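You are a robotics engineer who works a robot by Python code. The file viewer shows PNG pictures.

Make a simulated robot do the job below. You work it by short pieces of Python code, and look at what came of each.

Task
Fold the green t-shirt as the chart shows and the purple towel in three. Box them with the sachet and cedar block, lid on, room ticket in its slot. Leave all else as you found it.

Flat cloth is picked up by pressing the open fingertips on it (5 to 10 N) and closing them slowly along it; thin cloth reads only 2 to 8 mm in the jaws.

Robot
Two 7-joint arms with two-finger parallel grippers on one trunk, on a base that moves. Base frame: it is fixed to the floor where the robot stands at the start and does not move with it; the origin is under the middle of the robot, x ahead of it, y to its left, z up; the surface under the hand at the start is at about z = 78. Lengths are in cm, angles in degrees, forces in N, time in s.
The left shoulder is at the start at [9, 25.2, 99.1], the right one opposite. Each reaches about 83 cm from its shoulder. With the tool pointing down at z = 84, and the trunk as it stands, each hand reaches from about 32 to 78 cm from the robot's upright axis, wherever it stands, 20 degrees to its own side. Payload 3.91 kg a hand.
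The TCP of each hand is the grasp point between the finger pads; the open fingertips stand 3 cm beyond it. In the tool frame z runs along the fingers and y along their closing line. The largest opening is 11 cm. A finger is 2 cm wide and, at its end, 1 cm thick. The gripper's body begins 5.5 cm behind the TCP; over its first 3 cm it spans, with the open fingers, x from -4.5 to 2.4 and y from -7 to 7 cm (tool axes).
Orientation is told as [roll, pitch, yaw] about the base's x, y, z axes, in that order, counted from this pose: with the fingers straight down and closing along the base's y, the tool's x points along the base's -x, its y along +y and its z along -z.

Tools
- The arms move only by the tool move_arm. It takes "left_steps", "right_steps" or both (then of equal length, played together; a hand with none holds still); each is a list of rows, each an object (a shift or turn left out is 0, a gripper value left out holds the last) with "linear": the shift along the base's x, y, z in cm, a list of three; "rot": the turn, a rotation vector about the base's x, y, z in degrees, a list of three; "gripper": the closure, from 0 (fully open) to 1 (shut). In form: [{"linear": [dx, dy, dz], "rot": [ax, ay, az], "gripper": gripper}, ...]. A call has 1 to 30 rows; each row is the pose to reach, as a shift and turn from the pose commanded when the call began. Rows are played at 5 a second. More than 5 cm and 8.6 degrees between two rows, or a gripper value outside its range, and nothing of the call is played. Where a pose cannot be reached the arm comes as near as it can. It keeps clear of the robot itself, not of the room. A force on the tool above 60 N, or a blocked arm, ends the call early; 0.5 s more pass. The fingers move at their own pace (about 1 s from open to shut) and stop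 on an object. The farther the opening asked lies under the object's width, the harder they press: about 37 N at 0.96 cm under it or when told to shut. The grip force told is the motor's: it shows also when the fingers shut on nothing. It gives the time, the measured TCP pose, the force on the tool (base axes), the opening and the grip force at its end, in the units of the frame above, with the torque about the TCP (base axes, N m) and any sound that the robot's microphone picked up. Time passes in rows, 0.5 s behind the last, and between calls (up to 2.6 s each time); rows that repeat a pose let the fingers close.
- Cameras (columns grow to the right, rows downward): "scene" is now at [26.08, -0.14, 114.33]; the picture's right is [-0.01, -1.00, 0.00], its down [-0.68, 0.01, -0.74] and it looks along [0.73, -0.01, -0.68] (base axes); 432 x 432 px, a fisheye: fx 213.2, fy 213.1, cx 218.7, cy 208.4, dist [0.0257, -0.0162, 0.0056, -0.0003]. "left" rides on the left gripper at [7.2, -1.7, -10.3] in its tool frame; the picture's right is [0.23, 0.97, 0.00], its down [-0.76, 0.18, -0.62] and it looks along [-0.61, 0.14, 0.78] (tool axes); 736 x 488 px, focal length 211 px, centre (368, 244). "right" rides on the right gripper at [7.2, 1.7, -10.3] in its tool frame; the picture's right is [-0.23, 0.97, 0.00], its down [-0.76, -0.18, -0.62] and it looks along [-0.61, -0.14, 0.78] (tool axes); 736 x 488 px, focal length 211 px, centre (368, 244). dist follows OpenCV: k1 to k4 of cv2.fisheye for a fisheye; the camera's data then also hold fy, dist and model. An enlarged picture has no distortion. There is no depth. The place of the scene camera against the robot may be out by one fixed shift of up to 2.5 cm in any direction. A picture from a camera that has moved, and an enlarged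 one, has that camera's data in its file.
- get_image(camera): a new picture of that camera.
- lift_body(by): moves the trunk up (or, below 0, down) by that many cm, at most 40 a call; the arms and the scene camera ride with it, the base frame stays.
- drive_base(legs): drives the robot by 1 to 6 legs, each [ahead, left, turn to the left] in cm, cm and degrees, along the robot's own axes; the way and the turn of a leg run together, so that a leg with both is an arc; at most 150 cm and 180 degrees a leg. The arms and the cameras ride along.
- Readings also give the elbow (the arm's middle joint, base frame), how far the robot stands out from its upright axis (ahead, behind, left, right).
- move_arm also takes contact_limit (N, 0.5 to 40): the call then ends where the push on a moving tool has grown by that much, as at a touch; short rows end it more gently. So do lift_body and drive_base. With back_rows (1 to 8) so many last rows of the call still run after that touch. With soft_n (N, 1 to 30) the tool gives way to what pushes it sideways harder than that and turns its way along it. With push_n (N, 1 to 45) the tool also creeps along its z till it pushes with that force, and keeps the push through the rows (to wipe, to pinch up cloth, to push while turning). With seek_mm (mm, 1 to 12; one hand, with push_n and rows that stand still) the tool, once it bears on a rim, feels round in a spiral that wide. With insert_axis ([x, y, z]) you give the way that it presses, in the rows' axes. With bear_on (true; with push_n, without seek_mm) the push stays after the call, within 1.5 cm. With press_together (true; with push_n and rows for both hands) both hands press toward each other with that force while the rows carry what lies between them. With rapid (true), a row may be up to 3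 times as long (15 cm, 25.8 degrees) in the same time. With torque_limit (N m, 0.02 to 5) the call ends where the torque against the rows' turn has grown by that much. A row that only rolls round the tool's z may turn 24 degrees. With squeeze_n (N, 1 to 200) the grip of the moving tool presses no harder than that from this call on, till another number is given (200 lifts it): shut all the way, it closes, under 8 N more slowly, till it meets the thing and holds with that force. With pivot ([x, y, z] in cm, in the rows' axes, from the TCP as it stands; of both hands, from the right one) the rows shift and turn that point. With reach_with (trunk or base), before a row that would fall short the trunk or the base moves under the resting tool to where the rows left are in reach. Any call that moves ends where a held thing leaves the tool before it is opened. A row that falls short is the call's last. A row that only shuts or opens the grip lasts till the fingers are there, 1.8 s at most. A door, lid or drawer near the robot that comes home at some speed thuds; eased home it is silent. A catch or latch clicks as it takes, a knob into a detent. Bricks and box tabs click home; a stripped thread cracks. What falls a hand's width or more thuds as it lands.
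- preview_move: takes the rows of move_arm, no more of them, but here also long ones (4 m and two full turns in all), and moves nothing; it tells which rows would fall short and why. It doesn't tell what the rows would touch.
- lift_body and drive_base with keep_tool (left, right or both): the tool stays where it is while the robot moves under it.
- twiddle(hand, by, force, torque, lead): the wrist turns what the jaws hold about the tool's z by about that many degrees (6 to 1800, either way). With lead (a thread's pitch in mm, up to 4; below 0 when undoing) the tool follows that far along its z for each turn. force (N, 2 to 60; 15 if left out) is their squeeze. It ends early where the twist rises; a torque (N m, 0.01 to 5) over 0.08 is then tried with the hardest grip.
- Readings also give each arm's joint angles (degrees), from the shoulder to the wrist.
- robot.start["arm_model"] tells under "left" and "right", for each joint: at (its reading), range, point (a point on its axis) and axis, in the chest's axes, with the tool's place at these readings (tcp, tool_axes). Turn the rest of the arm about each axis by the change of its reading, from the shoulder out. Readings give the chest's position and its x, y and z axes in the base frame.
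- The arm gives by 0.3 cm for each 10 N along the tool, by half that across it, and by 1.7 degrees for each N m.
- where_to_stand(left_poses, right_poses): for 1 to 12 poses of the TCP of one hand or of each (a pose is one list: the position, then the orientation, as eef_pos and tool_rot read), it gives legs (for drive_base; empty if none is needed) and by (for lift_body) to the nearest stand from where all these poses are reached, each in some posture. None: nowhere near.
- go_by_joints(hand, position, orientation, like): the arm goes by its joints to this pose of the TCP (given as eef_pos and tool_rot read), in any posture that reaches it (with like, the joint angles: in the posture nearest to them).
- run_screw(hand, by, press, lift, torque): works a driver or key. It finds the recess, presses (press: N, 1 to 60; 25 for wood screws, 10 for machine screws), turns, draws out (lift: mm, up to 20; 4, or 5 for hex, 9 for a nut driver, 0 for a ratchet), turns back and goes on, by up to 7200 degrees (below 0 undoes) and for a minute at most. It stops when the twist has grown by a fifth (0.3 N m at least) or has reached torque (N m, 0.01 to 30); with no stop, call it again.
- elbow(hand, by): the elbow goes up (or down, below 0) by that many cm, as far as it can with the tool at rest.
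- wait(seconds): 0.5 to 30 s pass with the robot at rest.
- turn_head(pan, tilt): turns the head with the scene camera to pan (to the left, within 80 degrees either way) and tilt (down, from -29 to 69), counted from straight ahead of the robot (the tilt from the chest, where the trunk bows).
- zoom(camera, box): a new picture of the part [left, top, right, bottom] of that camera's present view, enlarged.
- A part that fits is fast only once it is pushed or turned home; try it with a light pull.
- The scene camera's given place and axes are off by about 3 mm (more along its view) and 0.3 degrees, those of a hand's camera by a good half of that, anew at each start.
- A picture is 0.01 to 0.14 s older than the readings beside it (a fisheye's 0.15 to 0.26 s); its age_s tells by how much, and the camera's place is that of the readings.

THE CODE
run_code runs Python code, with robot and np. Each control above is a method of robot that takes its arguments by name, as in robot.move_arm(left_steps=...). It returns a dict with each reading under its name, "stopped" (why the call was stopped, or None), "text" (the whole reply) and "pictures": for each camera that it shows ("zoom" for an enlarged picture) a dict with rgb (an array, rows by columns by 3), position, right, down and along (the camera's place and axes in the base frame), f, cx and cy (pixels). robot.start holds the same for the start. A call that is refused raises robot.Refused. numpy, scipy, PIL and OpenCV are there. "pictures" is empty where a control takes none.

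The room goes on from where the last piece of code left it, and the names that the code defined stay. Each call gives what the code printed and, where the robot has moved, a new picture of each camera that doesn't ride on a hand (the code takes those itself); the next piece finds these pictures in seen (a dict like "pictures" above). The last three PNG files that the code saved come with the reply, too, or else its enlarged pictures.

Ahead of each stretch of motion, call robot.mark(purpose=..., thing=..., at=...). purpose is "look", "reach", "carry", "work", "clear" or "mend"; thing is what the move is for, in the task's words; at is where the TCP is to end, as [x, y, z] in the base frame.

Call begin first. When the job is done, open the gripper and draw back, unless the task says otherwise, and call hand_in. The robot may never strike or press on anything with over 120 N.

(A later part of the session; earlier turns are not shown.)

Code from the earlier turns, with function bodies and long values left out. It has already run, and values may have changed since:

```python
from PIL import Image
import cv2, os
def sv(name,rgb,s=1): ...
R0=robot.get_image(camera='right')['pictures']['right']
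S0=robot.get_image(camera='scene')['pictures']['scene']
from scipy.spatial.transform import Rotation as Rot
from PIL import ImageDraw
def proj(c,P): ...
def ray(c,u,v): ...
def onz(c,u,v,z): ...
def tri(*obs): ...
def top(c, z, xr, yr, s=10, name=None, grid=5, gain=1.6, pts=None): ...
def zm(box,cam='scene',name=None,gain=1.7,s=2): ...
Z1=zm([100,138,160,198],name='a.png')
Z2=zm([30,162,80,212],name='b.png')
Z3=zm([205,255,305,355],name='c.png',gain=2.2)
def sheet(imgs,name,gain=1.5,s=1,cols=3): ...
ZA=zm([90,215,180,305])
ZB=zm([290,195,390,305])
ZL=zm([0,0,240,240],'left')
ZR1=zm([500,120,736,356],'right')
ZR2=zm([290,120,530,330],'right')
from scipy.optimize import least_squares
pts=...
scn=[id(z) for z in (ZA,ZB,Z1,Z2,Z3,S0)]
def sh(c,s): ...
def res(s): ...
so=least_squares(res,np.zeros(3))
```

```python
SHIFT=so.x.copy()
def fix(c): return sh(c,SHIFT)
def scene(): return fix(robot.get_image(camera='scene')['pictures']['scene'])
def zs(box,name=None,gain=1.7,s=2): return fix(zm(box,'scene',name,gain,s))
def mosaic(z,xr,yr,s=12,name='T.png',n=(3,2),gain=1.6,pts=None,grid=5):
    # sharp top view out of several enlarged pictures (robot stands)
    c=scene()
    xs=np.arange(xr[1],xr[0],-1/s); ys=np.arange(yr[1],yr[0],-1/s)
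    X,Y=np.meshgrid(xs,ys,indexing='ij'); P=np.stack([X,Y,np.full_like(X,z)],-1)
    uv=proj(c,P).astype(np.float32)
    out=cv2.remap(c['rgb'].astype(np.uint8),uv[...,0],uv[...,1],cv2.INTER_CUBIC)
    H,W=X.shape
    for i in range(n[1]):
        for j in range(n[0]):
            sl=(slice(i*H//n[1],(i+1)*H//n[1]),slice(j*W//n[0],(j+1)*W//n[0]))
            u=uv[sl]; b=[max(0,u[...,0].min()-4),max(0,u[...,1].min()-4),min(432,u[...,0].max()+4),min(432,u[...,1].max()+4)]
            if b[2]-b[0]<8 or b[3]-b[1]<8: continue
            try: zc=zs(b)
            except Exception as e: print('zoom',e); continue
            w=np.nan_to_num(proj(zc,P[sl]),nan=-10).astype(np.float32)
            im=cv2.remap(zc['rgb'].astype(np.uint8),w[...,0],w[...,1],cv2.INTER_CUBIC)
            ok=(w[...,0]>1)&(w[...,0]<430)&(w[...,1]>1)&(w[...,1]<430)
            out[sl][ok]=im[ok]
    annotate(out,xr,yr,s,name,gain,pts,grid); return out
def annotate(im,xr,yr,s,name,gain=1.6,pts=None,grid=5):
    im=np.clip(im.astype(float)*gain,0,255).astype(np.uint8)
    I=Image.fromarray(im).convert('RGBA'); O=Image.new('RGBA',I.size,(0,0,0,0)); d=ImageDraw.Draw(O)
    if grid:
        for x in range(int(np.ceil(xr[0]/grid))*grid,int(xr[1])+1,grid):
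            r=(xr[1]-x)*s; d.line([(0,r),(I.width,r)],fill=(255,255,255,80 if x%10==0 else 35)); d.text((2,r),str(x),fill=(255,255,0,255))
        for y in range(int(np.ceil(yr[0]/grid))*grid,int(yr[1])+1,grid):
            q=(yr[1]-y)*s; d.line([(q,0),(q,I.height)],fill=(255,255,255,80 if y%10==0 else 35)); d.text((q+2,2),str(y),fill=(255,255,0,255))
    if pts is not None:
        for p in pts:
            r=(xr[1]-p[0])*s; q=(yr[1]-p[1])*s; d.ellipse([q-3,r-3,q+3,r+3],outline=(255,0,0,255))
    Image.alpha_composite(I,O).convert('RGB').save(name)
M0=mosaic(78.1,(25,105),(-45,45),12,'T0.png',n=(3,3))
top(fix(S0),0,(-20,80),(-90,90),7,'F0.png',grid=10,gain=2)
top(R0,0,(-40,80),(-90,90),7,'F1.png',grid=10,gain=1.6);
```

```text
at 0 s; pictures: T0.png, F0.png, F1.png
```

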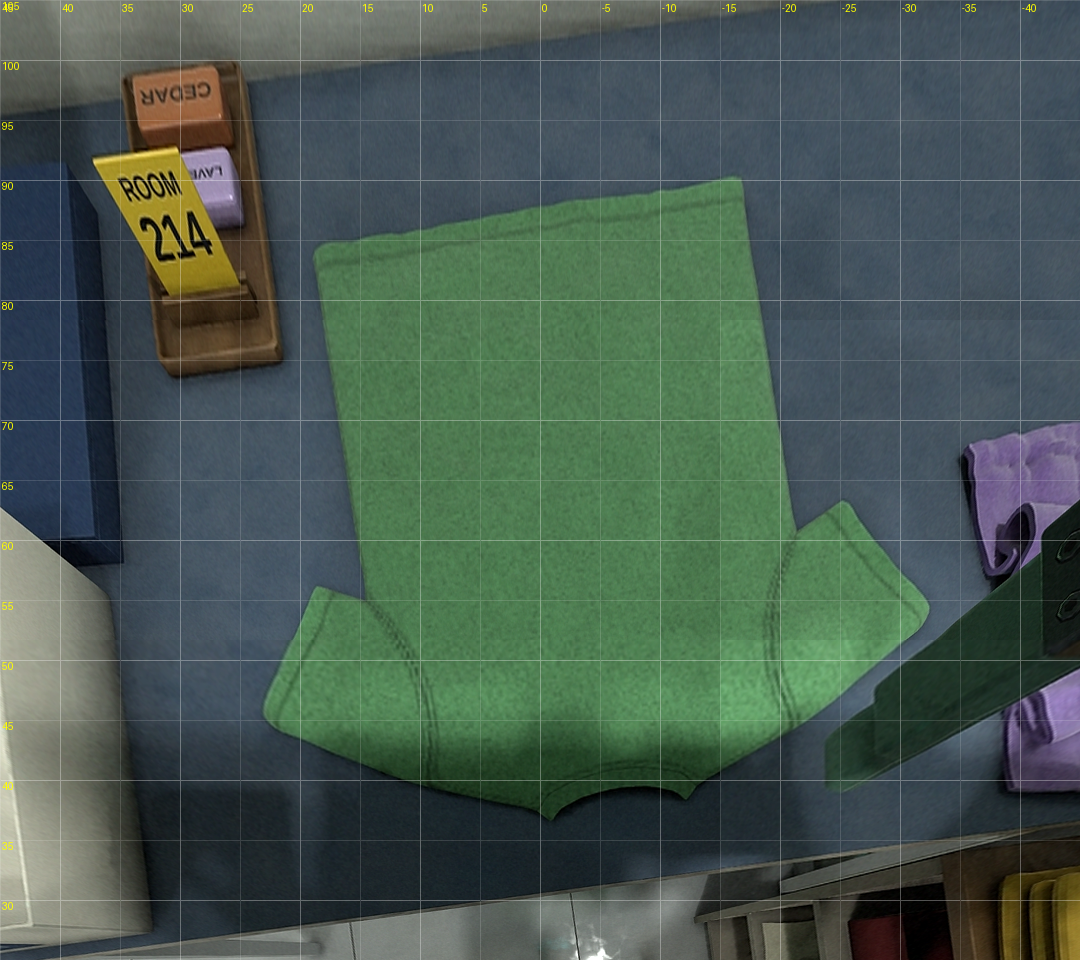

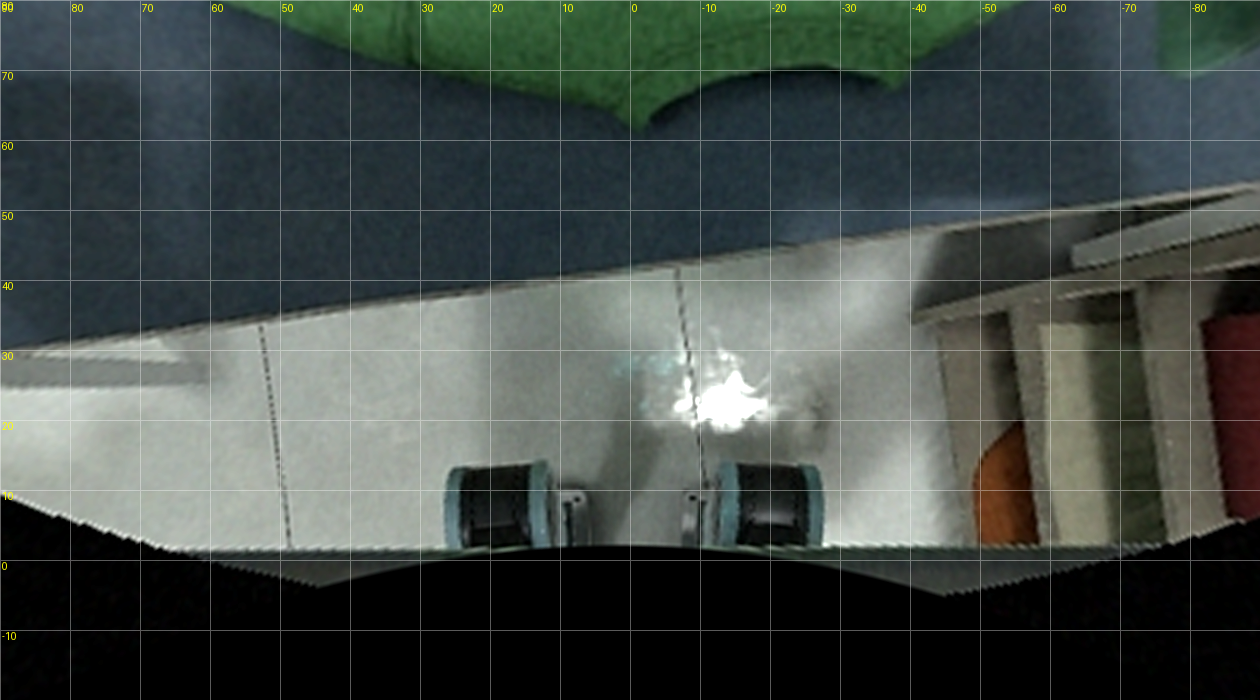

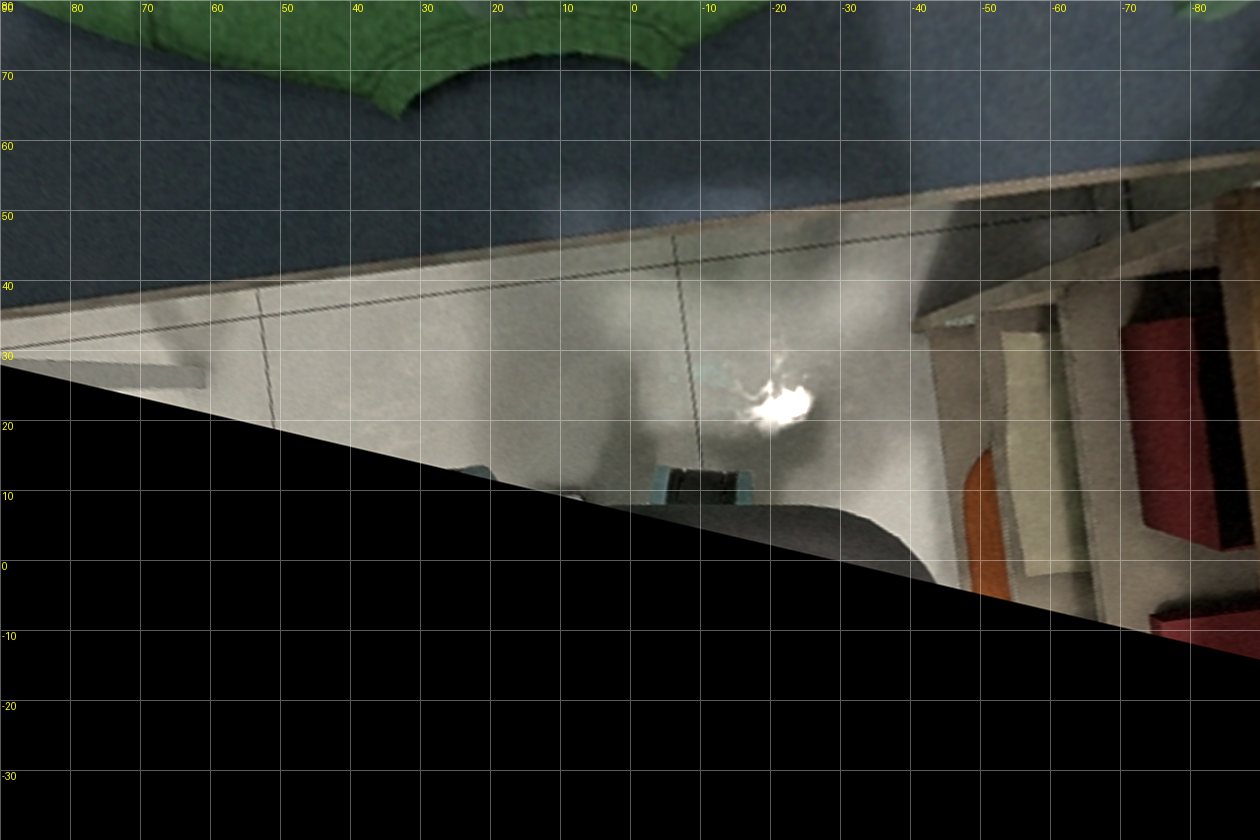

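```python
for nm,kw in dict(
 cedar=dict(left_poses=[[93,28,82,0,0,0]]),
 far0=dict(left_poses=[[98,20,82,0,0,0]]),
 far1=dict(left_poses=[[105,20,82,0,0,0]]),
 far2=dict(left_poses=[[115,20,82,0,0,0]]),
 hem=dict(left_poses=[[83,17,81,0,0,9]],right_poses=[[88,-15,81,0,0,9]]),
 lflap=dict(left_poses=[[50,20,81,0,0,9],[54,-8,81,0,0,9]],right_poses=[[79,17,81,0,0,9],[81,3,81,0,0,9]]),
 rflap=dict(right_poses=[[57,-28,81,0,0,9],[53,0,81,0,0,9]],left_poses=[[84,-17,81,0,0,9],[82,-3,81,0,0,9]]),
 ).items():
    try:
        r=robot.where_to_stand(**kw); print(nm,r['text'])
    except Exception as e: print(nm,'ERR',e)
```

```text
cedar legs: [[22.5, 7.5, 0.0], [0.0, 0.0, -30.0]]
by: 20.0
far0 legs: None
by: None
far1 legs: None
by: None
far2 legs: None
by: None
hem legs: [[22.5, 0.0, 0.0]]
by: 10.0
lflap legs: [[22.5, -7.5, 0.0], [0.0, 0.0, 30.0]]
by: 10.0
rflap legs: [[22.5, -7.5, 0.0], [0.0, 0.0, -15.0]]
by: 10.0
at 0 s; pictures: scene
```

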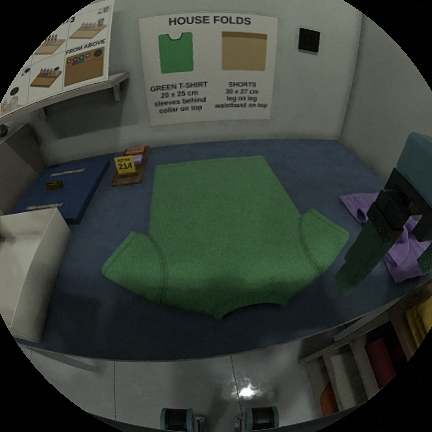

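```python
for x in (70,73,76,79,82,85,88,91):
    r=robot.where_to_stand(left_poses=[[x,20,81,0,0,0]],right_poses=[[x,-20,81,0,0,0]]); print(x,r['text'].replace('\n',' '))
for x in (80,84,88,92,96):
    r=robot.where_to_stand(left_poses=[[x,28,83,0,-30,0]]); print('lean',x,r['text'].replace('\n',' '))
r=robot.preview_move(left_steps=[{'linear':[30,-30,-17.5]}]); print(r['text'])
```

```text
70 legs: [[15.0, 0.0, 0.0]] by: 0.0
73 legs: [[15.0, 0.0, 0.0]] by: 0.0
76 legs: [[22.5, 0.0, 0.0]] by: 10.0
79 legs: [[22.5, 0.0, 0.0]] by: 10.0
82 legs: [[22.5, 0.0, 0.0]] by: 10.0
85 legs: [[22.5, 0.0, 0.0]] by: 10.0
88 legs: [[22.5, 0.0, 0.0]] by: 10.0
91 legs: None by: None
lean 80 legs: [[15.0, 0.0, 0.0]] by: 0.0
lean 84 legs: [[15.0, 0.0, 0.0]] by: 0.0
lean 88 legs: [[15.0, 0.0, 0.0], [0.0, 0.0, -15.0]] by: 0.0
lean 92 legs: [[15.0, 7.5, 0.0], [0.0, 0.0, -15.0]] by: 0.0
lean 96 legs: [[22.5, -7.5, 0.0], [0.0, 0.0, -15.0]] by: 10.0
left hand would fall short: row 1 (row 1: joint 2 at its end (1 is at the shoulder); short by 13.6 cm and 0.0 degrees; no clear posture reaches the last pose from here; it does with the base 10.0 cm ahead and 0.0 to the left; it does with the tool turned by [0.0, -30.0, 0.0] degrees about the base axes; with reach_with the robot looks for a place from which the rows are in reach)
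at 0 s; pictures: scene
```

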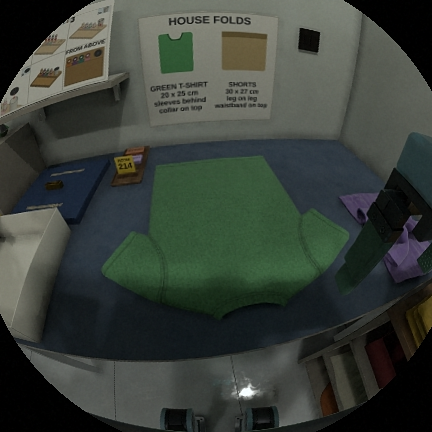

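```python
AM=robot.start['arm_model']
R_DOWN=np.array([[-1,0,0],[0,1,0],[0,0,-1.]]).T
def Rof(rpy): return Rot.from_euler('xyz',rpy,degrees=True).as_matrix()@R_DOWN
def rpyof(R): return Rot.from_matrix(R@R_DOWN.T).as_euler('xyz',degrees=True)
def rv(v): return Rot.from_rotvec(np.radians(v)).as_matrix()
def fk(h,q,chest):
    m=AM[h]; R=np.eye(3); t=np.zeros(3); pts=[]
    for i in range(7):
        p=np.array(m['point'][i]); a=np.array(m['axis'][i]); a=a/np.linalg.norm(a)
        pts.append(R@p+t)
        Ri=cv2.Rodrigues(a*np.radians(q[i]-m['at'][i]))[0]
        t=t+R@(p-Ri@p); R=R@Ri
    P=R@np.array(m['tcp'])+t; Rt=R@np.array(m['tool_axes']).T
    cp,CA=chest
    return cp+CA@P, CA@Rt, np.array([cp+CA@p for p in pts])
def chest_of(r): return (np.array(r['chest position']),np.array(r['chest axes']).T)
CH0=chest_of(robot.start)
def chest_at(x,y,hd,ch=CH0,base=(-0.1,0.2,0.2)):
    R=rv([0,0,hd-base[2]]); return (np.array([x,y,0])+R@(ch[0]-np.array([base[0],base[1],0])),R@ch[1])
for h in('left','right'):
    P,R,pts=fk(h,robot.start[h+'_joint angles'],CH0); print(P.round(2),rpyof(R).round(1),pts[3].round(1))
def ik(h,P,R,chest,q0,w=0.01,pref=None):
    lo,hi=np.array(AM[h]['range']).T; q0=np.clip(np.array(q0,float),lo+3.1,hi-3.1)
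    ref=q0 if pref is None else np.array(pref,float)
    def f(q):
        p,r,_=fk(h,q,chest)
        return np.r_[p-P,20*Rot.from_matrix(r@R.T).as_rotvec(),w*(q-ref)*0.1]
    s=least_squares(f,q0,bounds=(lo+3,hi-3),xtol=1e-5,ftol=1e-6)
    p,r,pts=fk(h,s.x,chest)
    return s.x,float(np.linalg.norm(p-P)),float(np.degrees(np.linalg.norm(Rot.from_matrix(r@R.T).as_rotvec()))),pts
ch=chest_at(14,-8,8.8)
rng=np.random.default_rng(0)
for h,P in(('left',[55,20,81]),('right',[80,0,81])):
    lo,hi=np.array(AM[h]['range']).T
    for k in range(8):
        q,e,ea,pts=ik(h,np.array(P,float),Rof([0,0,9]),ch,rng.uniform(lo,hi))
        if e<0.3: print(h,q.round(0),round(e,2),round(ea,1),pts[3].round(0))
```

```text
[46.94 54.44 98.53] [ 0.1 -0.2 -0.3] [ 16.1  53.  116.2]
[ 32.29 -17.   100.74] [-0.   0.2  0.1] [ 30.8 -46.9 112.1]
left [ -29.  131.   62.  123.  -81.   74. -110.] 0.0 0.0 [ 38.  44. 108.]
left [ 102.   48.  -59.  123.  -97.  109. -110.] 0.0 0.0 [38. 44. 90.]
left [ 143.   51. -108.  123.  -84.   80. -110.] 0.0 0.0 [ 38.  45. 105.]
right [ 110.  -11.  -37.   41.   34. -109.   34.] 0.0 0.0 [ 57. -19.  92.]
right [ 131.   -3. -102.   41.  -77.   86. -137.] 0.0 0.0 [ 59. -22. 102.]
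right [ 114.   -7.  -52.   41.   51. -105.   38.] 0.0 0.0 [ 58. -21.  94.]
at 0 s; pictures: none, as the robot has not moved
```

```python
ZT=77.5
TH=8.8; O=np.array([37.5,-6.6,0]); U=np.array([np.cos(np.radians(TH)),np.sin(np.radians(TH)),0]); V=np.array([-U[1],U[0],0]); Zv=np.array([0,0,1.])
def SP(u,v,z): return O+u*U+v*V+z*Zv
def Rl(yaw,axis=None,ang=0):
    R=Rof([0,0,yaw])
    return R if axis is None else rv(np.asarray(axis)*ang)@R
def tip2tcp(T,R): return np.asarray(T)-3*R[:,2]
def segd(a,b,c,d):
    t=np.linspace(0,1,12)[:,None]; A=a+(b-a)*t; B=c+(d-c)*t
    return np.min(np.linalg.norm(A[:,None]-B[None],axis=2))
def follow(h,poses,ch,q):
    out=[]
    for P,R in poses:
        q,e,ea,pts=ik(h,P,R,ch,q); out.append((q,e,ea,pts,P))
    return out
def armgap(a,b):
    A=[a[3][1],a[3][3],a[3][5],a[4]]; B=[b[3][1],b[3][3],b[3][5],b[4]]
    return min(segd(A[i],A[i+1],B[j],B[j+1]) for i in range(3) for j in range(3))
def flap(side,u,v0,vf,yaw,l0,l1,n=7,hk=0.75,zend=1.5):
    # side +1 = left flap; lean >0 puts the wrist toward the travel direction
    r=v0-vf; out=[]
    for t in np.linspace(0,1,n):
        th=np.pi*t; R=Rl(yaw,U*side,l0+(l1-l0)*t)
        T=SP(u,side*(vf+r*np.cos(th)),ZT+0.3+hk*r*np.sin(th)+zend*t)
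        out.append((tip2tcp(T,R),R))
    return out
def test(base,side,lf0,ufar=45):
    ch=chest_at(*base)
    hn,hf=('left','right') if side>0 else ('right','left')
    yaw={'left':TH-90,'right':TH+90}
    q0={'left':[140,40,-100,100,90,-85,0],'right':[140,40,-100,100,90,-85,0]}
    a=follow(hn,flap(side,15.5,24.5,10,yaw[hn]-side*15,0,30),ch,q0[hn])
    b=follow(hf,flap(side,ufar,16.8,10,yaw[hf],lf0,40),ch,q0[hf])
    print(base,side,lf0)
    for i in(0,3,6): print('  near',a[i][0].round(0),round(a[i][1],1),'far',b[i][0].round(0),round(b[i][1],1),'gap',round(armgap(a[i],b[i]),0))
test((16,-7,8.8),1,20)
test((15.5,-5,18),1,10)
test((16,-10,-5),-1,15)
```

```text
(16, -7, 8.8) 1 20
  near [ 138.   58. -102.  139.   93.  -84.  -24.] 0.0 far [125. -20. -90.  19. 105. -75. -53.] 0.8 gap 29.0
  near [153.  18. -94. 118. 117. -97.  -7.] 0.0 far [129.   1. -87.  45. 112. -73. -48.] 0.0 gap 24.0
  near [ 143.  -19. -106.   84.  114. -101.   -7.] 0.0 far [120.  17. -83.  59. 114. -65. -55.] 0.0 gap 13.0
(15.5, -5, 18) 1 10
  near [136.  40. -99. 130.  94. -83. -25.] 0.0 far [127.  -3. -92.  39.  98. -82. -39.] 0.0 gap 29.0
  near [151.   4. -92. 106. 114. -98. -13.] 0.0 far [128.  20. -84.  65. 103. -76. -37.] 0.0 gap 26.0
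  near [ 128.  -20.  -90.   85.   93. -110.   -9.] 3.6 far [116.  36. -78.  76. 109. -65. -48.] 0.0 gap 18.0
(16, -10, -5) -1 15
  near [136.  40. -99. 125.  94. -83. -35.] 0.0 far [126.   3. -91.  44.  99. -77. -36.] 0.0 gap 31.0
  near [151.   6. -92. 107. 113. -98. -20.] 0.0 far [127.  24. -84.  68. 103. -73. -33.] 0.0 gap 27.0
  near [ 127.  -20.  -90.   87.   92. -112.  -12.] 2.9 far [116.  39. -79.  79. 108. -62. -43.] 0.0 gap 19.0
at 0 s; pictures: none, as the robot has not moved
```

```python
from scipy.interpolate import PchipInterpolator
ST=dict(robot.start)
def upd(r,show=True):
    global ST
    ST={**ST,**{k:v for k,v in r.items() if k not in('pictures',)}}
    if show:
        print('t',r.get('time_s'),'stopped:',r.get('stopped'),'base',ST['robot x, y, heading'])
        for h in('left','right'):
            print(' ',h,ST[h+'_eef_pos'],ST[h+'_tool_rot'],'F',ST[h+'_wrist_force'],'w',ST[h+'_width'],'g',ST[h+'_gripper_force'],'q',np.round(ST[h+'_joint angles']).astype(int).tolist())
        known=('time_s','left_','right_','trunk travel','robot x','stands out','chest ','head pan')
        ex=[l for l in r['text'].split('\n') if l.strip() and not l.startswith(known)]
        if ex: print('  >>',' | '.join(ex))
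    return r
def pose(h): return np.array(ST[h+'_eef_pos'],float),Rof(ST[h+'_tool_rot'])
def gcl(w): return float(np.clip(1-w/11.0,0,1))
def mkrows(h,poses):
    P0,R0_=pose(h); rows=[]
    for p in poses:
        row={'linear':[round(float(a),3) for a in p[0]-P0],'rot':[round(float(a),3) for a in np.degrees(Rot.from_matrix(p[1]@R0_.T).as_rotvec())]}
        if len(p)>2 and p[2] is not None: row['gripper']=float(p[2])
        rows.append(row)
    return rows
def spline(h,wps,n=None,step=3.5,ang=7.5,ease=True,ts=None):
    # wps: (P,R,g) ; a smooth path from the present pose through them
    P0,R0_=pose(h); g0=gcl(ST[h+'_width'])
    Ps=[P0]+[np.array(w[0],float) for w in wps]; Rs=[R0_]
    for w in wps: Rs.append(Rs[-1] if w[1] is None else w[1])
    gs=[w[2] if len(w)>2 else None for w in wps]; useg=any(g is not None for g in gs)
    G=[g0]
    for g in gs: G.append(G[-1] if g is None else g)
    da=[np.degrees(np.linalg.norm(Rot.from_matrix(Rs[i+1]@Rs[i].T).as_rotvec())) for i in range(len(wps))]
    d=[max(np.linalg.norm(Ps[i+1]-Ps[i])/step,da[i]/ang,0.3) for i in range(len(wps))]
    T=np.r_[0,np.cumsum(d)]; need=T[-1]
    T=T/T[-1] if ts is None else np.r_[0,ts]
    f=PchipInterpolator(T,np.array(Ps))
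    from scipy.spatial.transform import Slerp
    sl=Slerp(T,Rot.from_matrix(np.array(Rs)))
    def gen(n):
        t=np.arange(1,n+1)/n
        if ease: t=np.clip(t-0.25*np.sin(2*np.pi*t)/(2*np.pi),0,1)
        return [(f(a),sl(a).as_matrix(),(float(np.interp(a,T,G)) if useg else None)) for a in t]
    if n is not None: return gen(n)
    n=max(2,int(np.ceil(need)))
    while not okrows(h,gen(n)): n+=1
    return gen(n)
def okrows(h,ps):
    P,R=pose(h)
    for p in ps:
        if np.linalg.norm(p[0]-P)>4.85 or np.degrees(np.linalg.norm(Rot.from_matrix(p[1]@R.T).as_rotvec()))>8.4: return False
        P,R=p[0],p[1]
    return True
def both(wl,wr,n=None,**k):
    if n is None: n=max(len(spline('left',wl,**k)),len(spline('right',wr,**k)))
    return spline('left',wl,n=n,**k),spline('right',wr,n=n,**k)
def kwrows(l,r):
    kw={}
    if l is not None: kw['left_steps']=mkrows('left',l)
    if r is not None: kw['right_steps']=mkrows('right',r)
    return kw
def prev(l=None,r=None):
    t=robot.preview_move(**kwrows(l,r))['text']; print('preview:',t); return t
def play(l=None,r=None,show=True,**k):
    return upd(robot.move_arm(**kwrows(l,r),**k),show)
def mark(p,t,at): robot.mark(purpose=p,thing=t,at=[round(float(a),1) for a in at])
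def legto(x,y,hd):
    bx,by,bh=ST['robot x, y, heading']; d=rv([0,0,-bh])@np.array([x-bx,y-by,0]); return [round(float(d[0]),1),round(float(d[1]),1),round(float(hd-bh),1)]
mark('reach','green t-shirt',SP(15.5,24.5,81))
r=upd(robot.drive_base(legs=[legto(15,-7,15)]))
print(r['text'])
```

```text
t 2.0 stopped: None base [15.95, -5.28, 14.6]
  left [47.84, 59.26, 98.53] [0.1, -0.2, 14.2] F [0.2, 0.1, 0.0] w 10.99 g 0.1 q [23, 122, 12, 85, 121, -89, 2]
  right [51.59, -13.59, 100.73] [0.0, 0.2, 14.5] F [-0.1, 0.0, 0.2] w 10.99 g 0.0 q [155, 45, -76, 131, 129, -101, 92]
time_s: 2.0
left_eef_pos: [47.84, 59.26, 98.53]
left_tool_rot: [0.1, -0.2, 14.2]
left_wrist_force: [0.2, 0.1, 0.0]
left_torque: [-0.01, 0.02, -0.01]
left_width: 10.99
left_gripper_force: 0.1
left_joint angles: [22.7, 122.2, 12.3, 84.9, 121.3, -89.4, 1.9]
left_elbow: [18.41, 50.09, 116.21]
right_eef_pos: [51.59, -13.59, 100.73]
right_tool_rot: [0.0, 0.2, 14.5]
right_wrist_force: [-0.1, 0.0, 0.2]
right_torque: [0.0, 0.0, 0.0]
right_width: 10.99
right_gripper_force: 0.0
right_joint angles: [155.4, 45.4, -76.5, 130.6, 128.8, -100.9, 91.5]
right_elbow: [57.59, -42.9, 112.11]
trunk travel left (down, up): [-25.0, 26.5]
robot x, y, heading: [15.95, -5.28, 14.6]
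stands out: [52.0, 32.0, 62.0, 54.0]
chest position: [23.13, -3.38, 100.26]
chest axes: [[0.7812, 0.2018, -0.5908], [-0.2502, 0.9682, -0.0001], [0.572, 0.1479, 0.8068]]
head pan, tilt: [-0.8, 42.7]
at 2 s; pictures: scene
```

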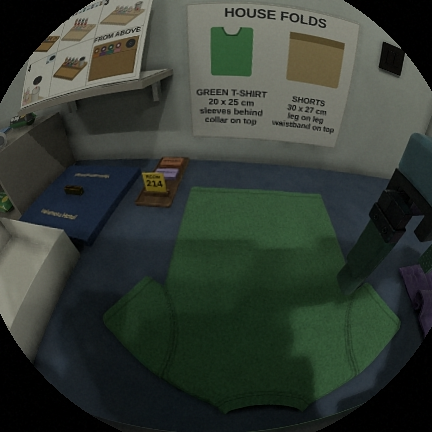

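```python
def legto(x,y,hd):
    bx,by,bh=ST['robot x, y, heading']; dt=hd-bh
    d=rv([0,0,-bh-dt/2])@np.array([x-bx,y-by,0]); k=1 if abs(dt)<1e-3 else np.radians(dt)/2/np.sin(np.radians(dt)/2)
    return [round(float(d[0]*k),1),round(float(d[1]*k),1),round(float(dt),1)]
def fix(c): return sh(c,rv([0,0,ST['robot x, y, heading'][2]])@SHIFT)
ref=[(84.6,18.75),(90.2,-16.8),(54.9,14.5),(60.6,-21.4),(56.1,18.7),(45.5,23.1),(63.25,-25.4),(54.2,-32.4),(36.6,-1.0),(38.4,-12.2)]
M1=mosaic(78.1,(25,105),(-45,45),12,'T0.png',n=(3,3),pts=ref,gain=1.9)
R1=robot.get_image(camera='right')['pictures']['right']; L1=robot.get_image(camera='left')['pictures']['left']
top(R1,78.1,(25,105),(-75,45),10,'T1.png',pts=ref,gain=1.3)
sv('L1.png',L1['rgb'],1.5)
def test2(side,lf0,ufar=45,ln1=15):
    ch=chest_of(ST)
    hn,hf=('left','right') if side>0 else ('right','left')
    yaw={'left':TH-90,'right':TH+90}
    a=follow(hn,flap(side,15.5,24.5,10,yaw[hn]-side*15,0,ln1),ch,[140,40,-100,100,90,-85,0])
    b=follow(hf,flap(side,ufar,16.8,10,yaw[hf],lf0,40),ch,[140,40,-100,100,90,-85,0])
    for i in(0,3,6): print('  near',a[i][0].round(0),round(a[i][1],1),'far',b[i][0].round(0),round(b[i][1],1),'gap',round(armgap(a[i],b[i]),0))
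test2(1,10); test2(1,0)
```

```text
near [ 137.   45. -100.  134.   94.  -83.  -23.] 0.0 far [127. -12. -91.  28.  99. -83. -45.] 0.0 gap 28.0
  near [150.  13. -90. 114. 114. -93. -11.] 0.0 far [128.  14. -84.  60. 103. -77. -39.] 0.0 gap 26.0
  near [ 143.  -19. -101.   87.  109.  -90.   -9.] 0.0 far [116.  30. -77.  72. 109. -66. -49.] 0.0 gap 18.0
  near [ 137.   45. -100.  134.   94.  -83.  -23.] 0.0 far [127. -20. -90.  16.  90. -89. -48.] 0.7 gap 24.0
  near [150.  13. -90. 114. 114. -93. -11.] 0.0 far [127.  11. -80.  57.  97. -83. -38.] 0.0 gap 25.0
  near [ 143.  -19. -101.   87.  109.  -90.   -9.] 0.0 far [113.  30. -71.  72. 104. -69. -48.] 0.0 gap 18.0
at 2 s; pictures: T0.png, T1.png, L1.png
```

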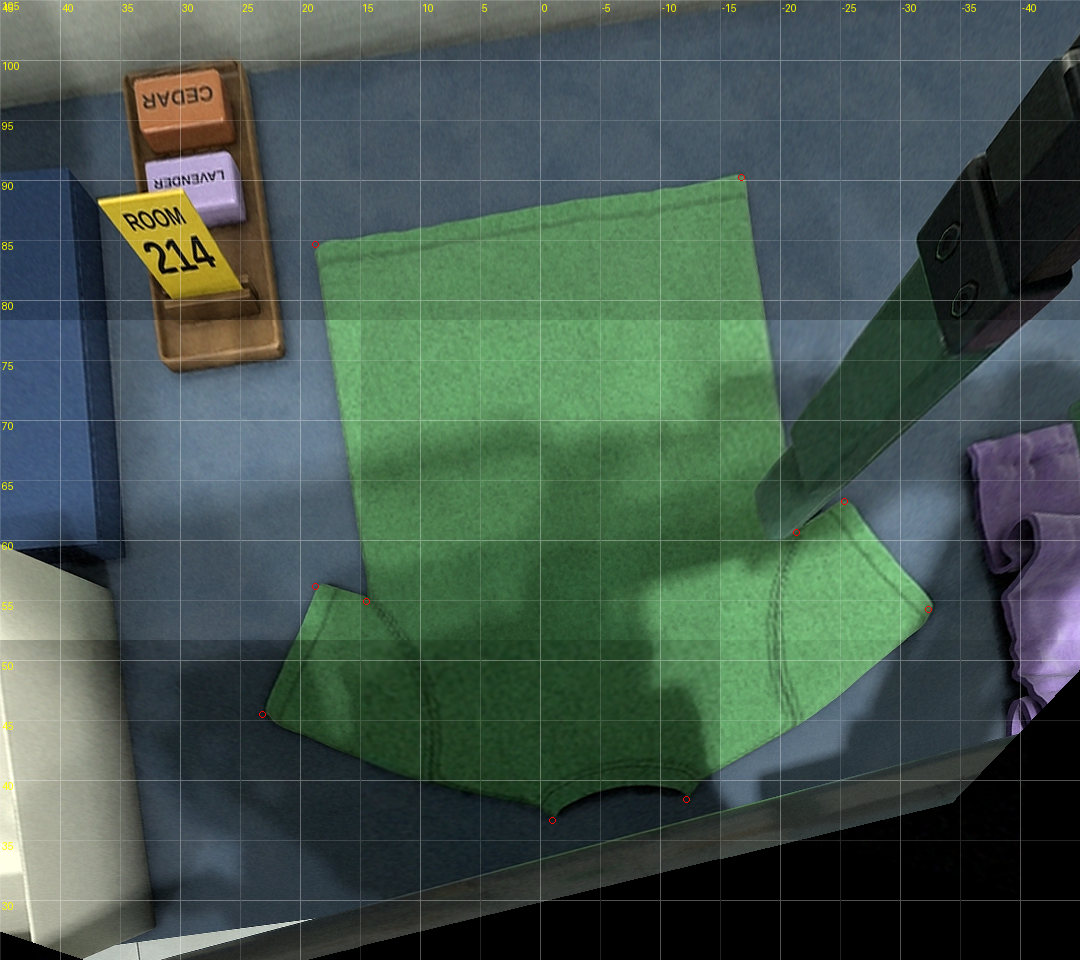

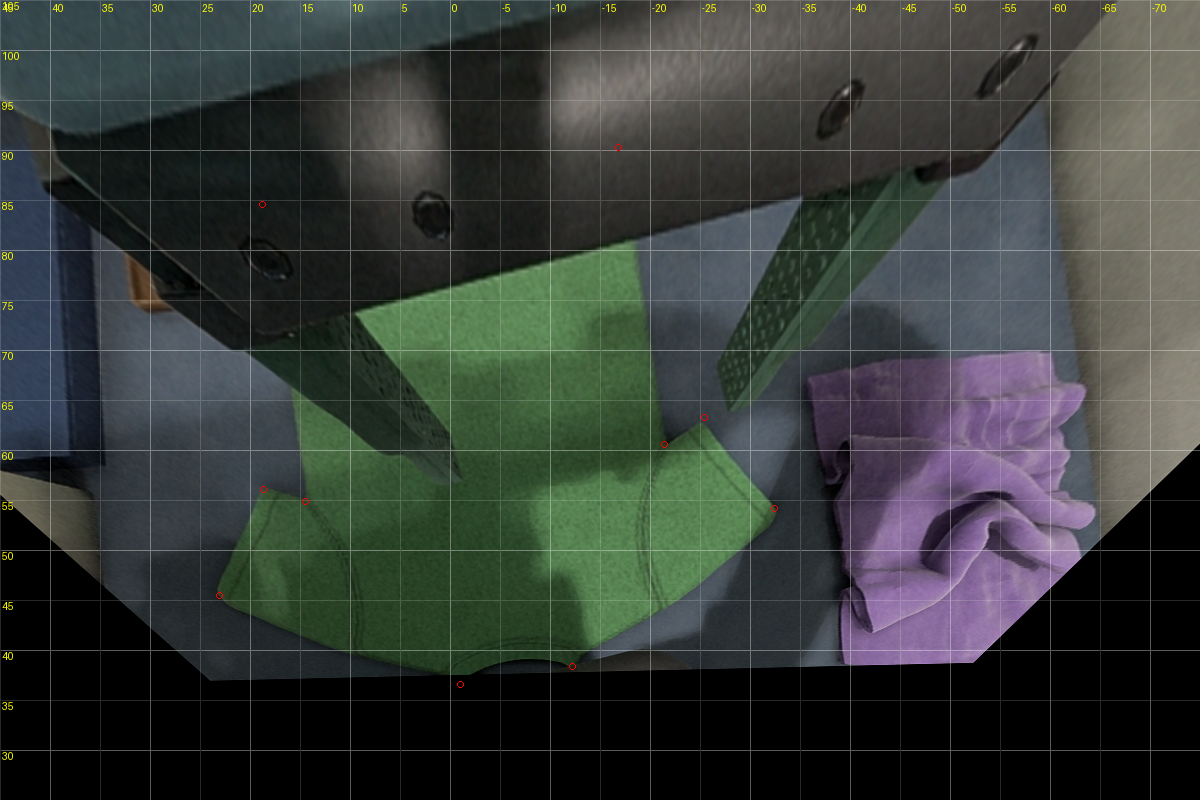

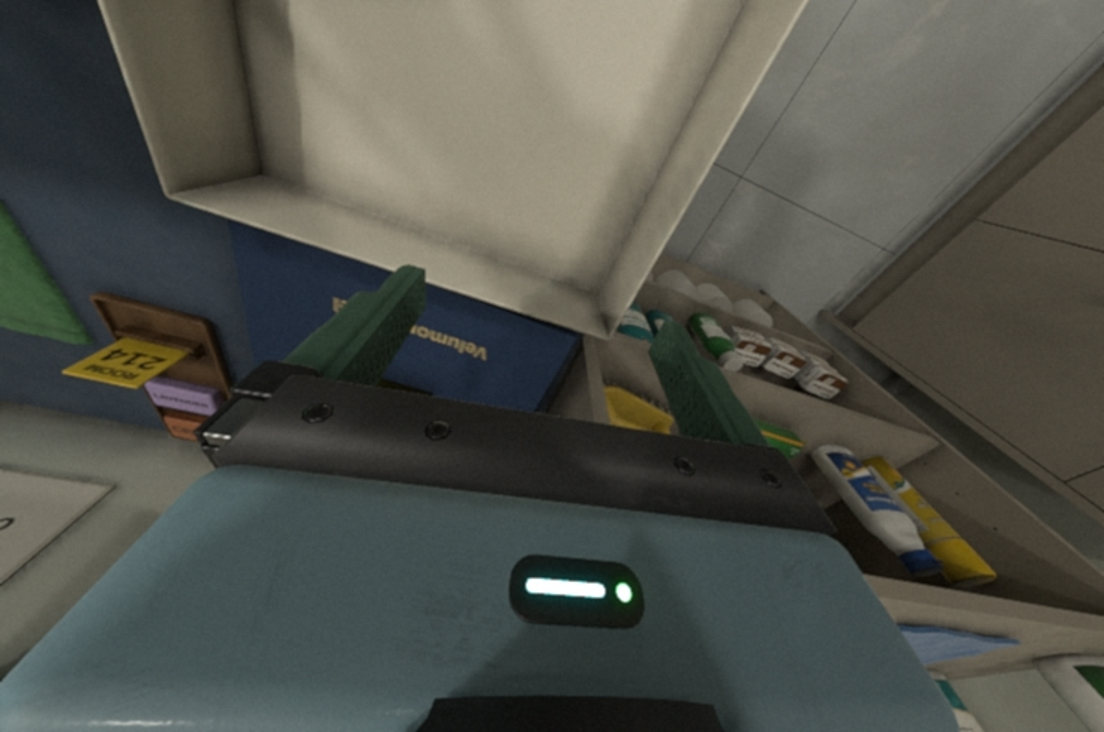

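```python
Rn=Rl(TH-90-25); Tn=SP(15.5,24.3,ZT+0.6)
Pn=Tn+np.array([0,2,17.0])
q,e,ea,pts=ik('left',Pn,Rn,chest_of(ST),[145,45,-95,130,105,-95,-25]); print(q.round(0),e,pts[3])
mark('reach','green t-shirt, left sleeve',tip2tcp(Tn,Rn))
r=upd(robot.go_by_joints(hand='left',position=Pn.round(2).tolist(),orientation=rpyof(Rn).round(1).tolist(),like=q.round(1).tolist()))
```

```text
[149.  47. -86. 127. 115. -97. -39.] 3.9725352890386546e-05 [ 34.88278609  48.71528325 109.05109454]
t 7.2 stopped: None base [15.98, -5.29, 14.6]
  left [49.11, 21.8, 95.12] [-0.1, 0.1, -106.1] F [0.3, -0.1, 0.1] w 10.99 g 0.1 q [145, 47, -81, 127, 114, -100, -38]
  right [51.65, -13.59, 100.73] [0.0, 0.2, 14.5] F [0.1, 0.1, 0.0] w 10.99 g 0.1 q [156, 45, -76, 130, 129, -101, 92]
at 7 s; pictures: scene
```

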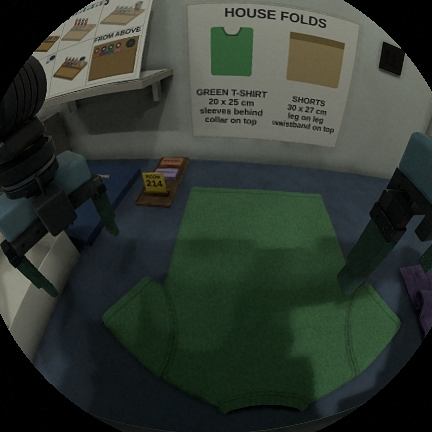

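```python
W0=4.0
Rf=Rl(TH+90,U,10); Tf=SP(46.0,16.7,ZT+0.6)
Hn=tip2tcp(Tn,Rn)+[0,0,1.3]; Hf=tip2tcp(Tf,Rf)-1.3*Rf[:,2]
l,r=both([(Hn+[0,0.5,6],Rn,gcl(W0+1)),(Hn,Rn,gcl(W0))],[(Hf+[-3,-4,7],Rl(TH+80,U,10),gcl(W0+1)),(Hf,Rf,gcl(W0))])
print(len(l)); t=prev(l,r)
```

```text
14
preview: right hand would fall short: row 14 (row 14: the arm would meet the robot's body; short by 0.8 cm and 1.0 degrees; the last pose is in reach with the trunk moved by -5.0 cm; with reach_with the robot looks for a place from which the rows are in reach)
at 7 s; pictures: scene
```

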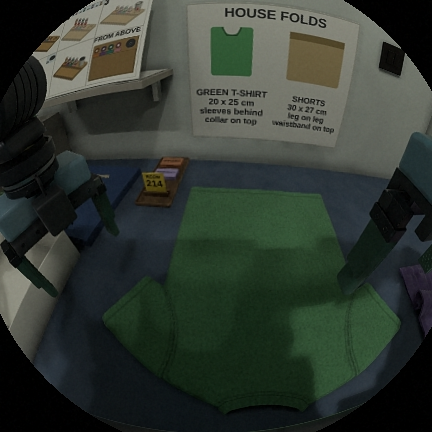

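```python
for lean in (15,20,25):
    Rf=Rl(TH+90,U,lean); Tf=SP(46.0,16.7,ZT+0.6)
    Hf=tip2tcp(Tf,Rf)-1.3*Rf[:,2]
    l,r=both([(Hn+[0,0.5,6],Rn,gcl(W0+1)),(Hn,Rn,gcl(W0))],[(Hf+[-3,-4,7],Rl(TH+80,U,lean),gcl(W0+1)),(Hf,Rf,gcl(W0))])
    print(lean,len(l)); t=prev(l+[(Hn-[0,0,2],Rn)],r+[(Hf+2*Rf[:,2],Rf)])
```

```text
15 14
preview: every row is in reach
20 14
preview: every row is in reach
25 15
preview: every row is in reach
at 7 s; pictures: scene
```

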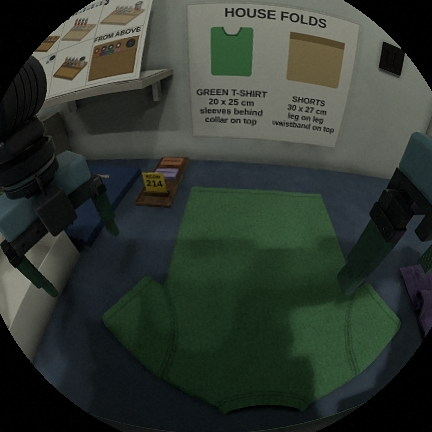

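```python
def hand(h): return robot.get_image(camera=h)['pictures'][h]
def tips(h):
    P,R=pose(h); w=ST[h+'_width']; return [P+3*R[:,2]+s*(w/2)*R[:,1] for s in(-1,1)]
def hands(name='H.png',gain=1.4,box=(150,20,590,312)):
    zz=[robot.zoom(camera=h,box=list(box))['pictures']['zoom'] for h in('left','right')]
    sheet(zz,name,gain=gain,s=1,cols=2); return zz
Rf=Rl(TH+90,U,16); Tf=SP(46.0,17.0,ZT+0.6)
Hf=tip2tcp(Tf,Rf)-1.3*Rf[:,2]
l,r=both([(Hn+[0,0.5,6],Rn,gcl(W0+1)),(Hn,Rn,gcl(W0))],[(Hf+[-3,-4,7],Rl(TH+80,U,16),gcl(W0+1)),(Hf,Rf,gcl(W0))])
mark('reach','green t-shirt, left sleeve and side',tip2tcp(Tn,Rn))
play(l,r)
zz=hands()
print(tips('left'),tips('right'))
```

```text
t 10.6 stopped: None base [15.98, -5.3, 14.6]
  left [49.15, 19.75, 82.36] [0.0, -0.2, -106.1] F [0.1, 0.2, 0.1] w 3.89 g 0.0 q [133, 45, -92, 134, 95, -88, -32]
  right [80.51, 15.98, 82.17] [0.1, -16.0, 98.9] F [0.0, 0.0, 0.1] w 4.02 g 0.1 q [125, -8, -81, 32, 93, -83, -46]
  >> left joints allow a turn about the tool's z of: [140.0, -200.0] | right joints allow a turn about the tool's z of: [220.0, -120.0]
H.png tile 736 488
[array([47.27838052, 20.27931577, 79.36001828]), array([51.01581143, 19.20056176, 79.36001828])] [array([82.36254207, 17.10806736, 79.28284709]), array([78.39124866, 16.4842219 , 79.28959152])]
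at 11 s; pictures: scene, H.png
```

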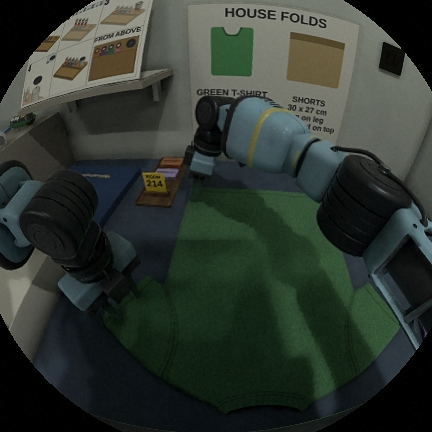

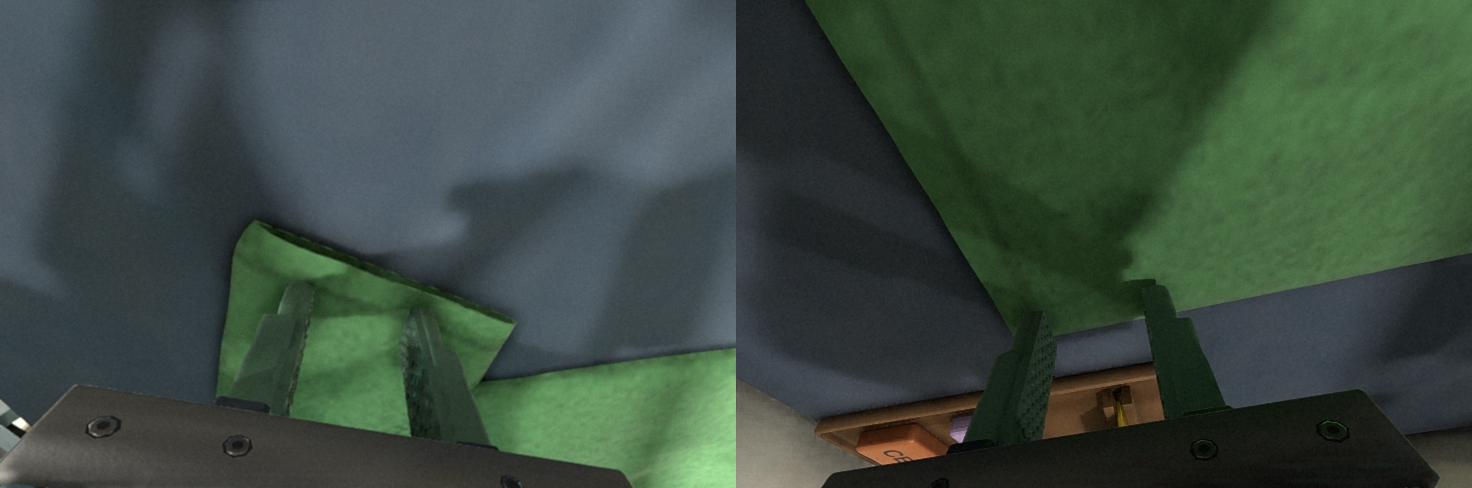

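```python
print(ST['time_s'],ST['left_eef_pos'],ST['right_eef_pos'])
mark('reach','green t-shirt, left sleeve and side',tip2tcp(Tn,Rn))
still=[{'linear':[0,0,0]}]*5
r=upd(robot.move_arm(left_steps=still,right_steps=still,push_n=7))
print(tips('left'),tips('right'))
zz=hands()
```

```text
10.6 [49.15, 19.75, 82.36] [80.51, 15.98, 82.17]
t 11.9 stopped: None base [15.98, -5.29, 14.6]
  left [49.14, 19.78, 81.48] [0.2, -0.1, -106.1] F [0.1, 1.6, 6.8] w 3.89 g 0.1 q [132, 45, -93, 134, 93, -88, -32]
  right [80.42, 16.33, 81.12] [0.0, -16.0, 98.8] F [-0.4, -2.0, 5.5] w 4.02 g 0.0 q [124, -8, -81, 31, 92, -82, -46]
  >> left joints allow a turn about the tool's z of: [140.0, -200.0] | right joints allow a turn about the tool's z of: [220.0, -120.0]
[array([47.27990187, 20.31142771, 78.47323354]), array([51.01731658, 19.23270305, 78.48681215])] [array([82.27983321, 17.4546795 , 78.23621491]), array([78.30715512, 16.83967644, 78.23621491])]
H.png tile 736 488
at 12 s; pictures: scene, H.png
```

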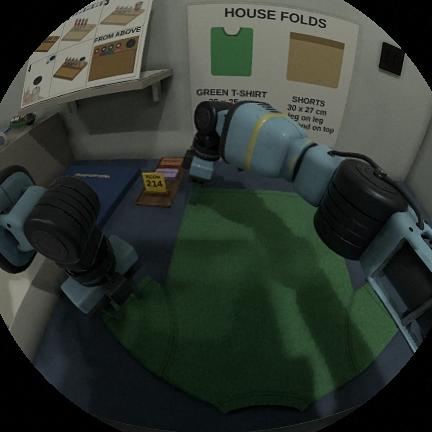

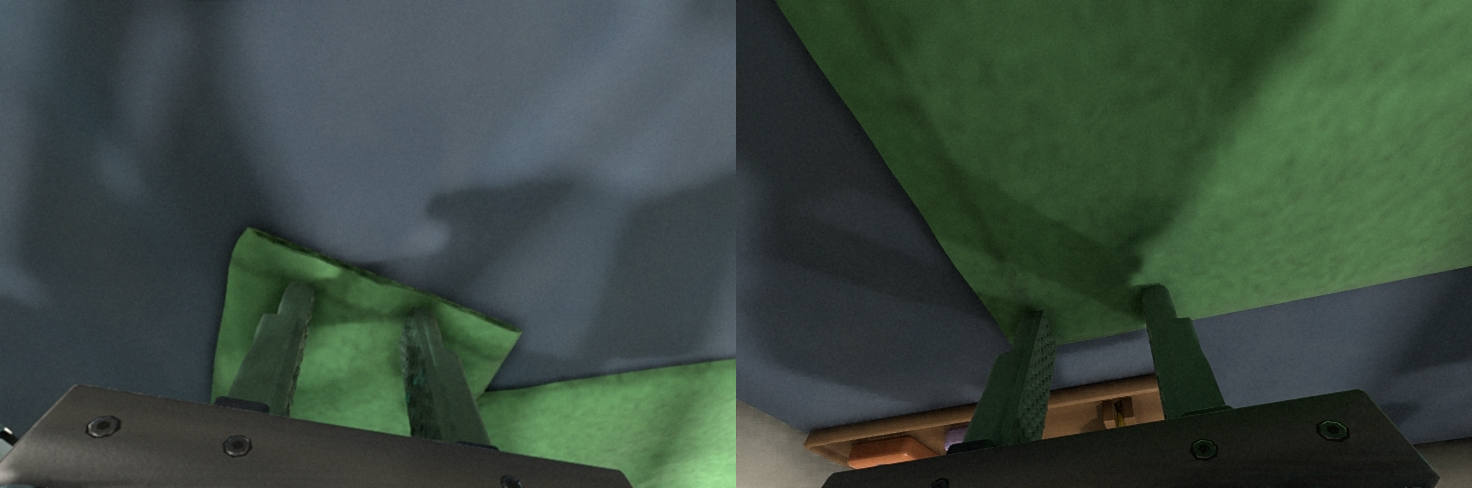

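```python
def pinch_rows(w0,shift=(0,0,0),n=6):
    ws=list(np.linspace(w0,1.4,n+1)[1:])+[0,0]; rows=[]
    for w in ws:
        k=min(1,(w0-w)/(w0-0.6)); rows.append({'linear':[round(float(a*k),3) for a in shift],'gripper':gcl(w)})
    return rows
mark('work','green t-shirt, pinch left sleeve and side',pose('left')[0])
r=upd(robot.move_arm(left_steps=pinch_rows(3.9),right_steps=pinch_rows(4.0,-1.0*U),push_n=7))
zz=hands()
```

```text
t 13.8 stopped: None base [15.98, -5.29, 14.6]
  left [49.18, 19.72, 81.46] [0.2, -0.3, -106.3] F [2.6, -0.5, 8.0] w 0.3 g 37.1 q [132, 45, -93, 134, 93, -88, -32]
  right [79.53, 16.26, 81.14] [-0.3, -16.0, 98.8] F [2.0, -0.2, 7.5] w 0.51 g 4.1 q [124, -6, -81, 38, 92, -81, -42]
  >> left joints allow a turn about the tool's z of: [140.0, -200.0] | right joints allow a turn about the tool's z of: [210.0, -130.0]
H.png tile 736 488
at 14 s; pictures: scene, H.png
```

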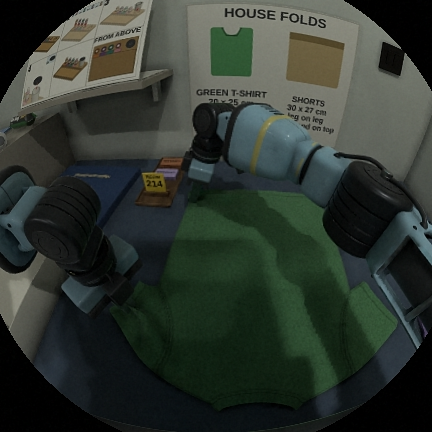

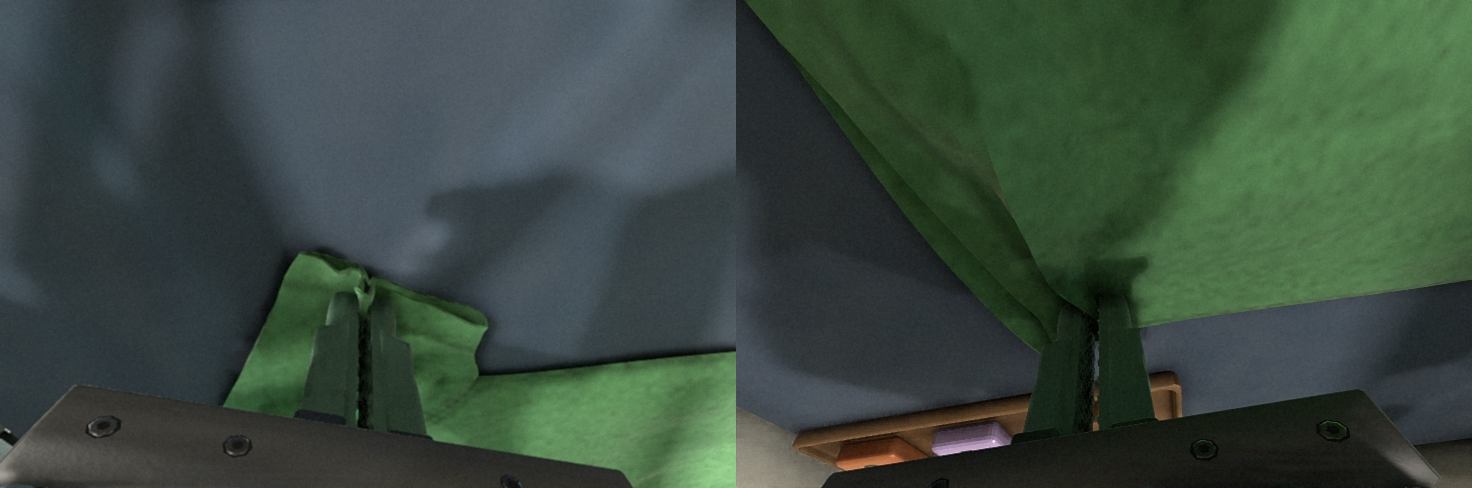

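```python
ZT=77.8
M=mosaic(78.2,(25,105),(-45,45),12,'T0.png',n=(3,3),pts=ref,gain=1.9)
```

```text
at 14 s; pictures: T0.png
```

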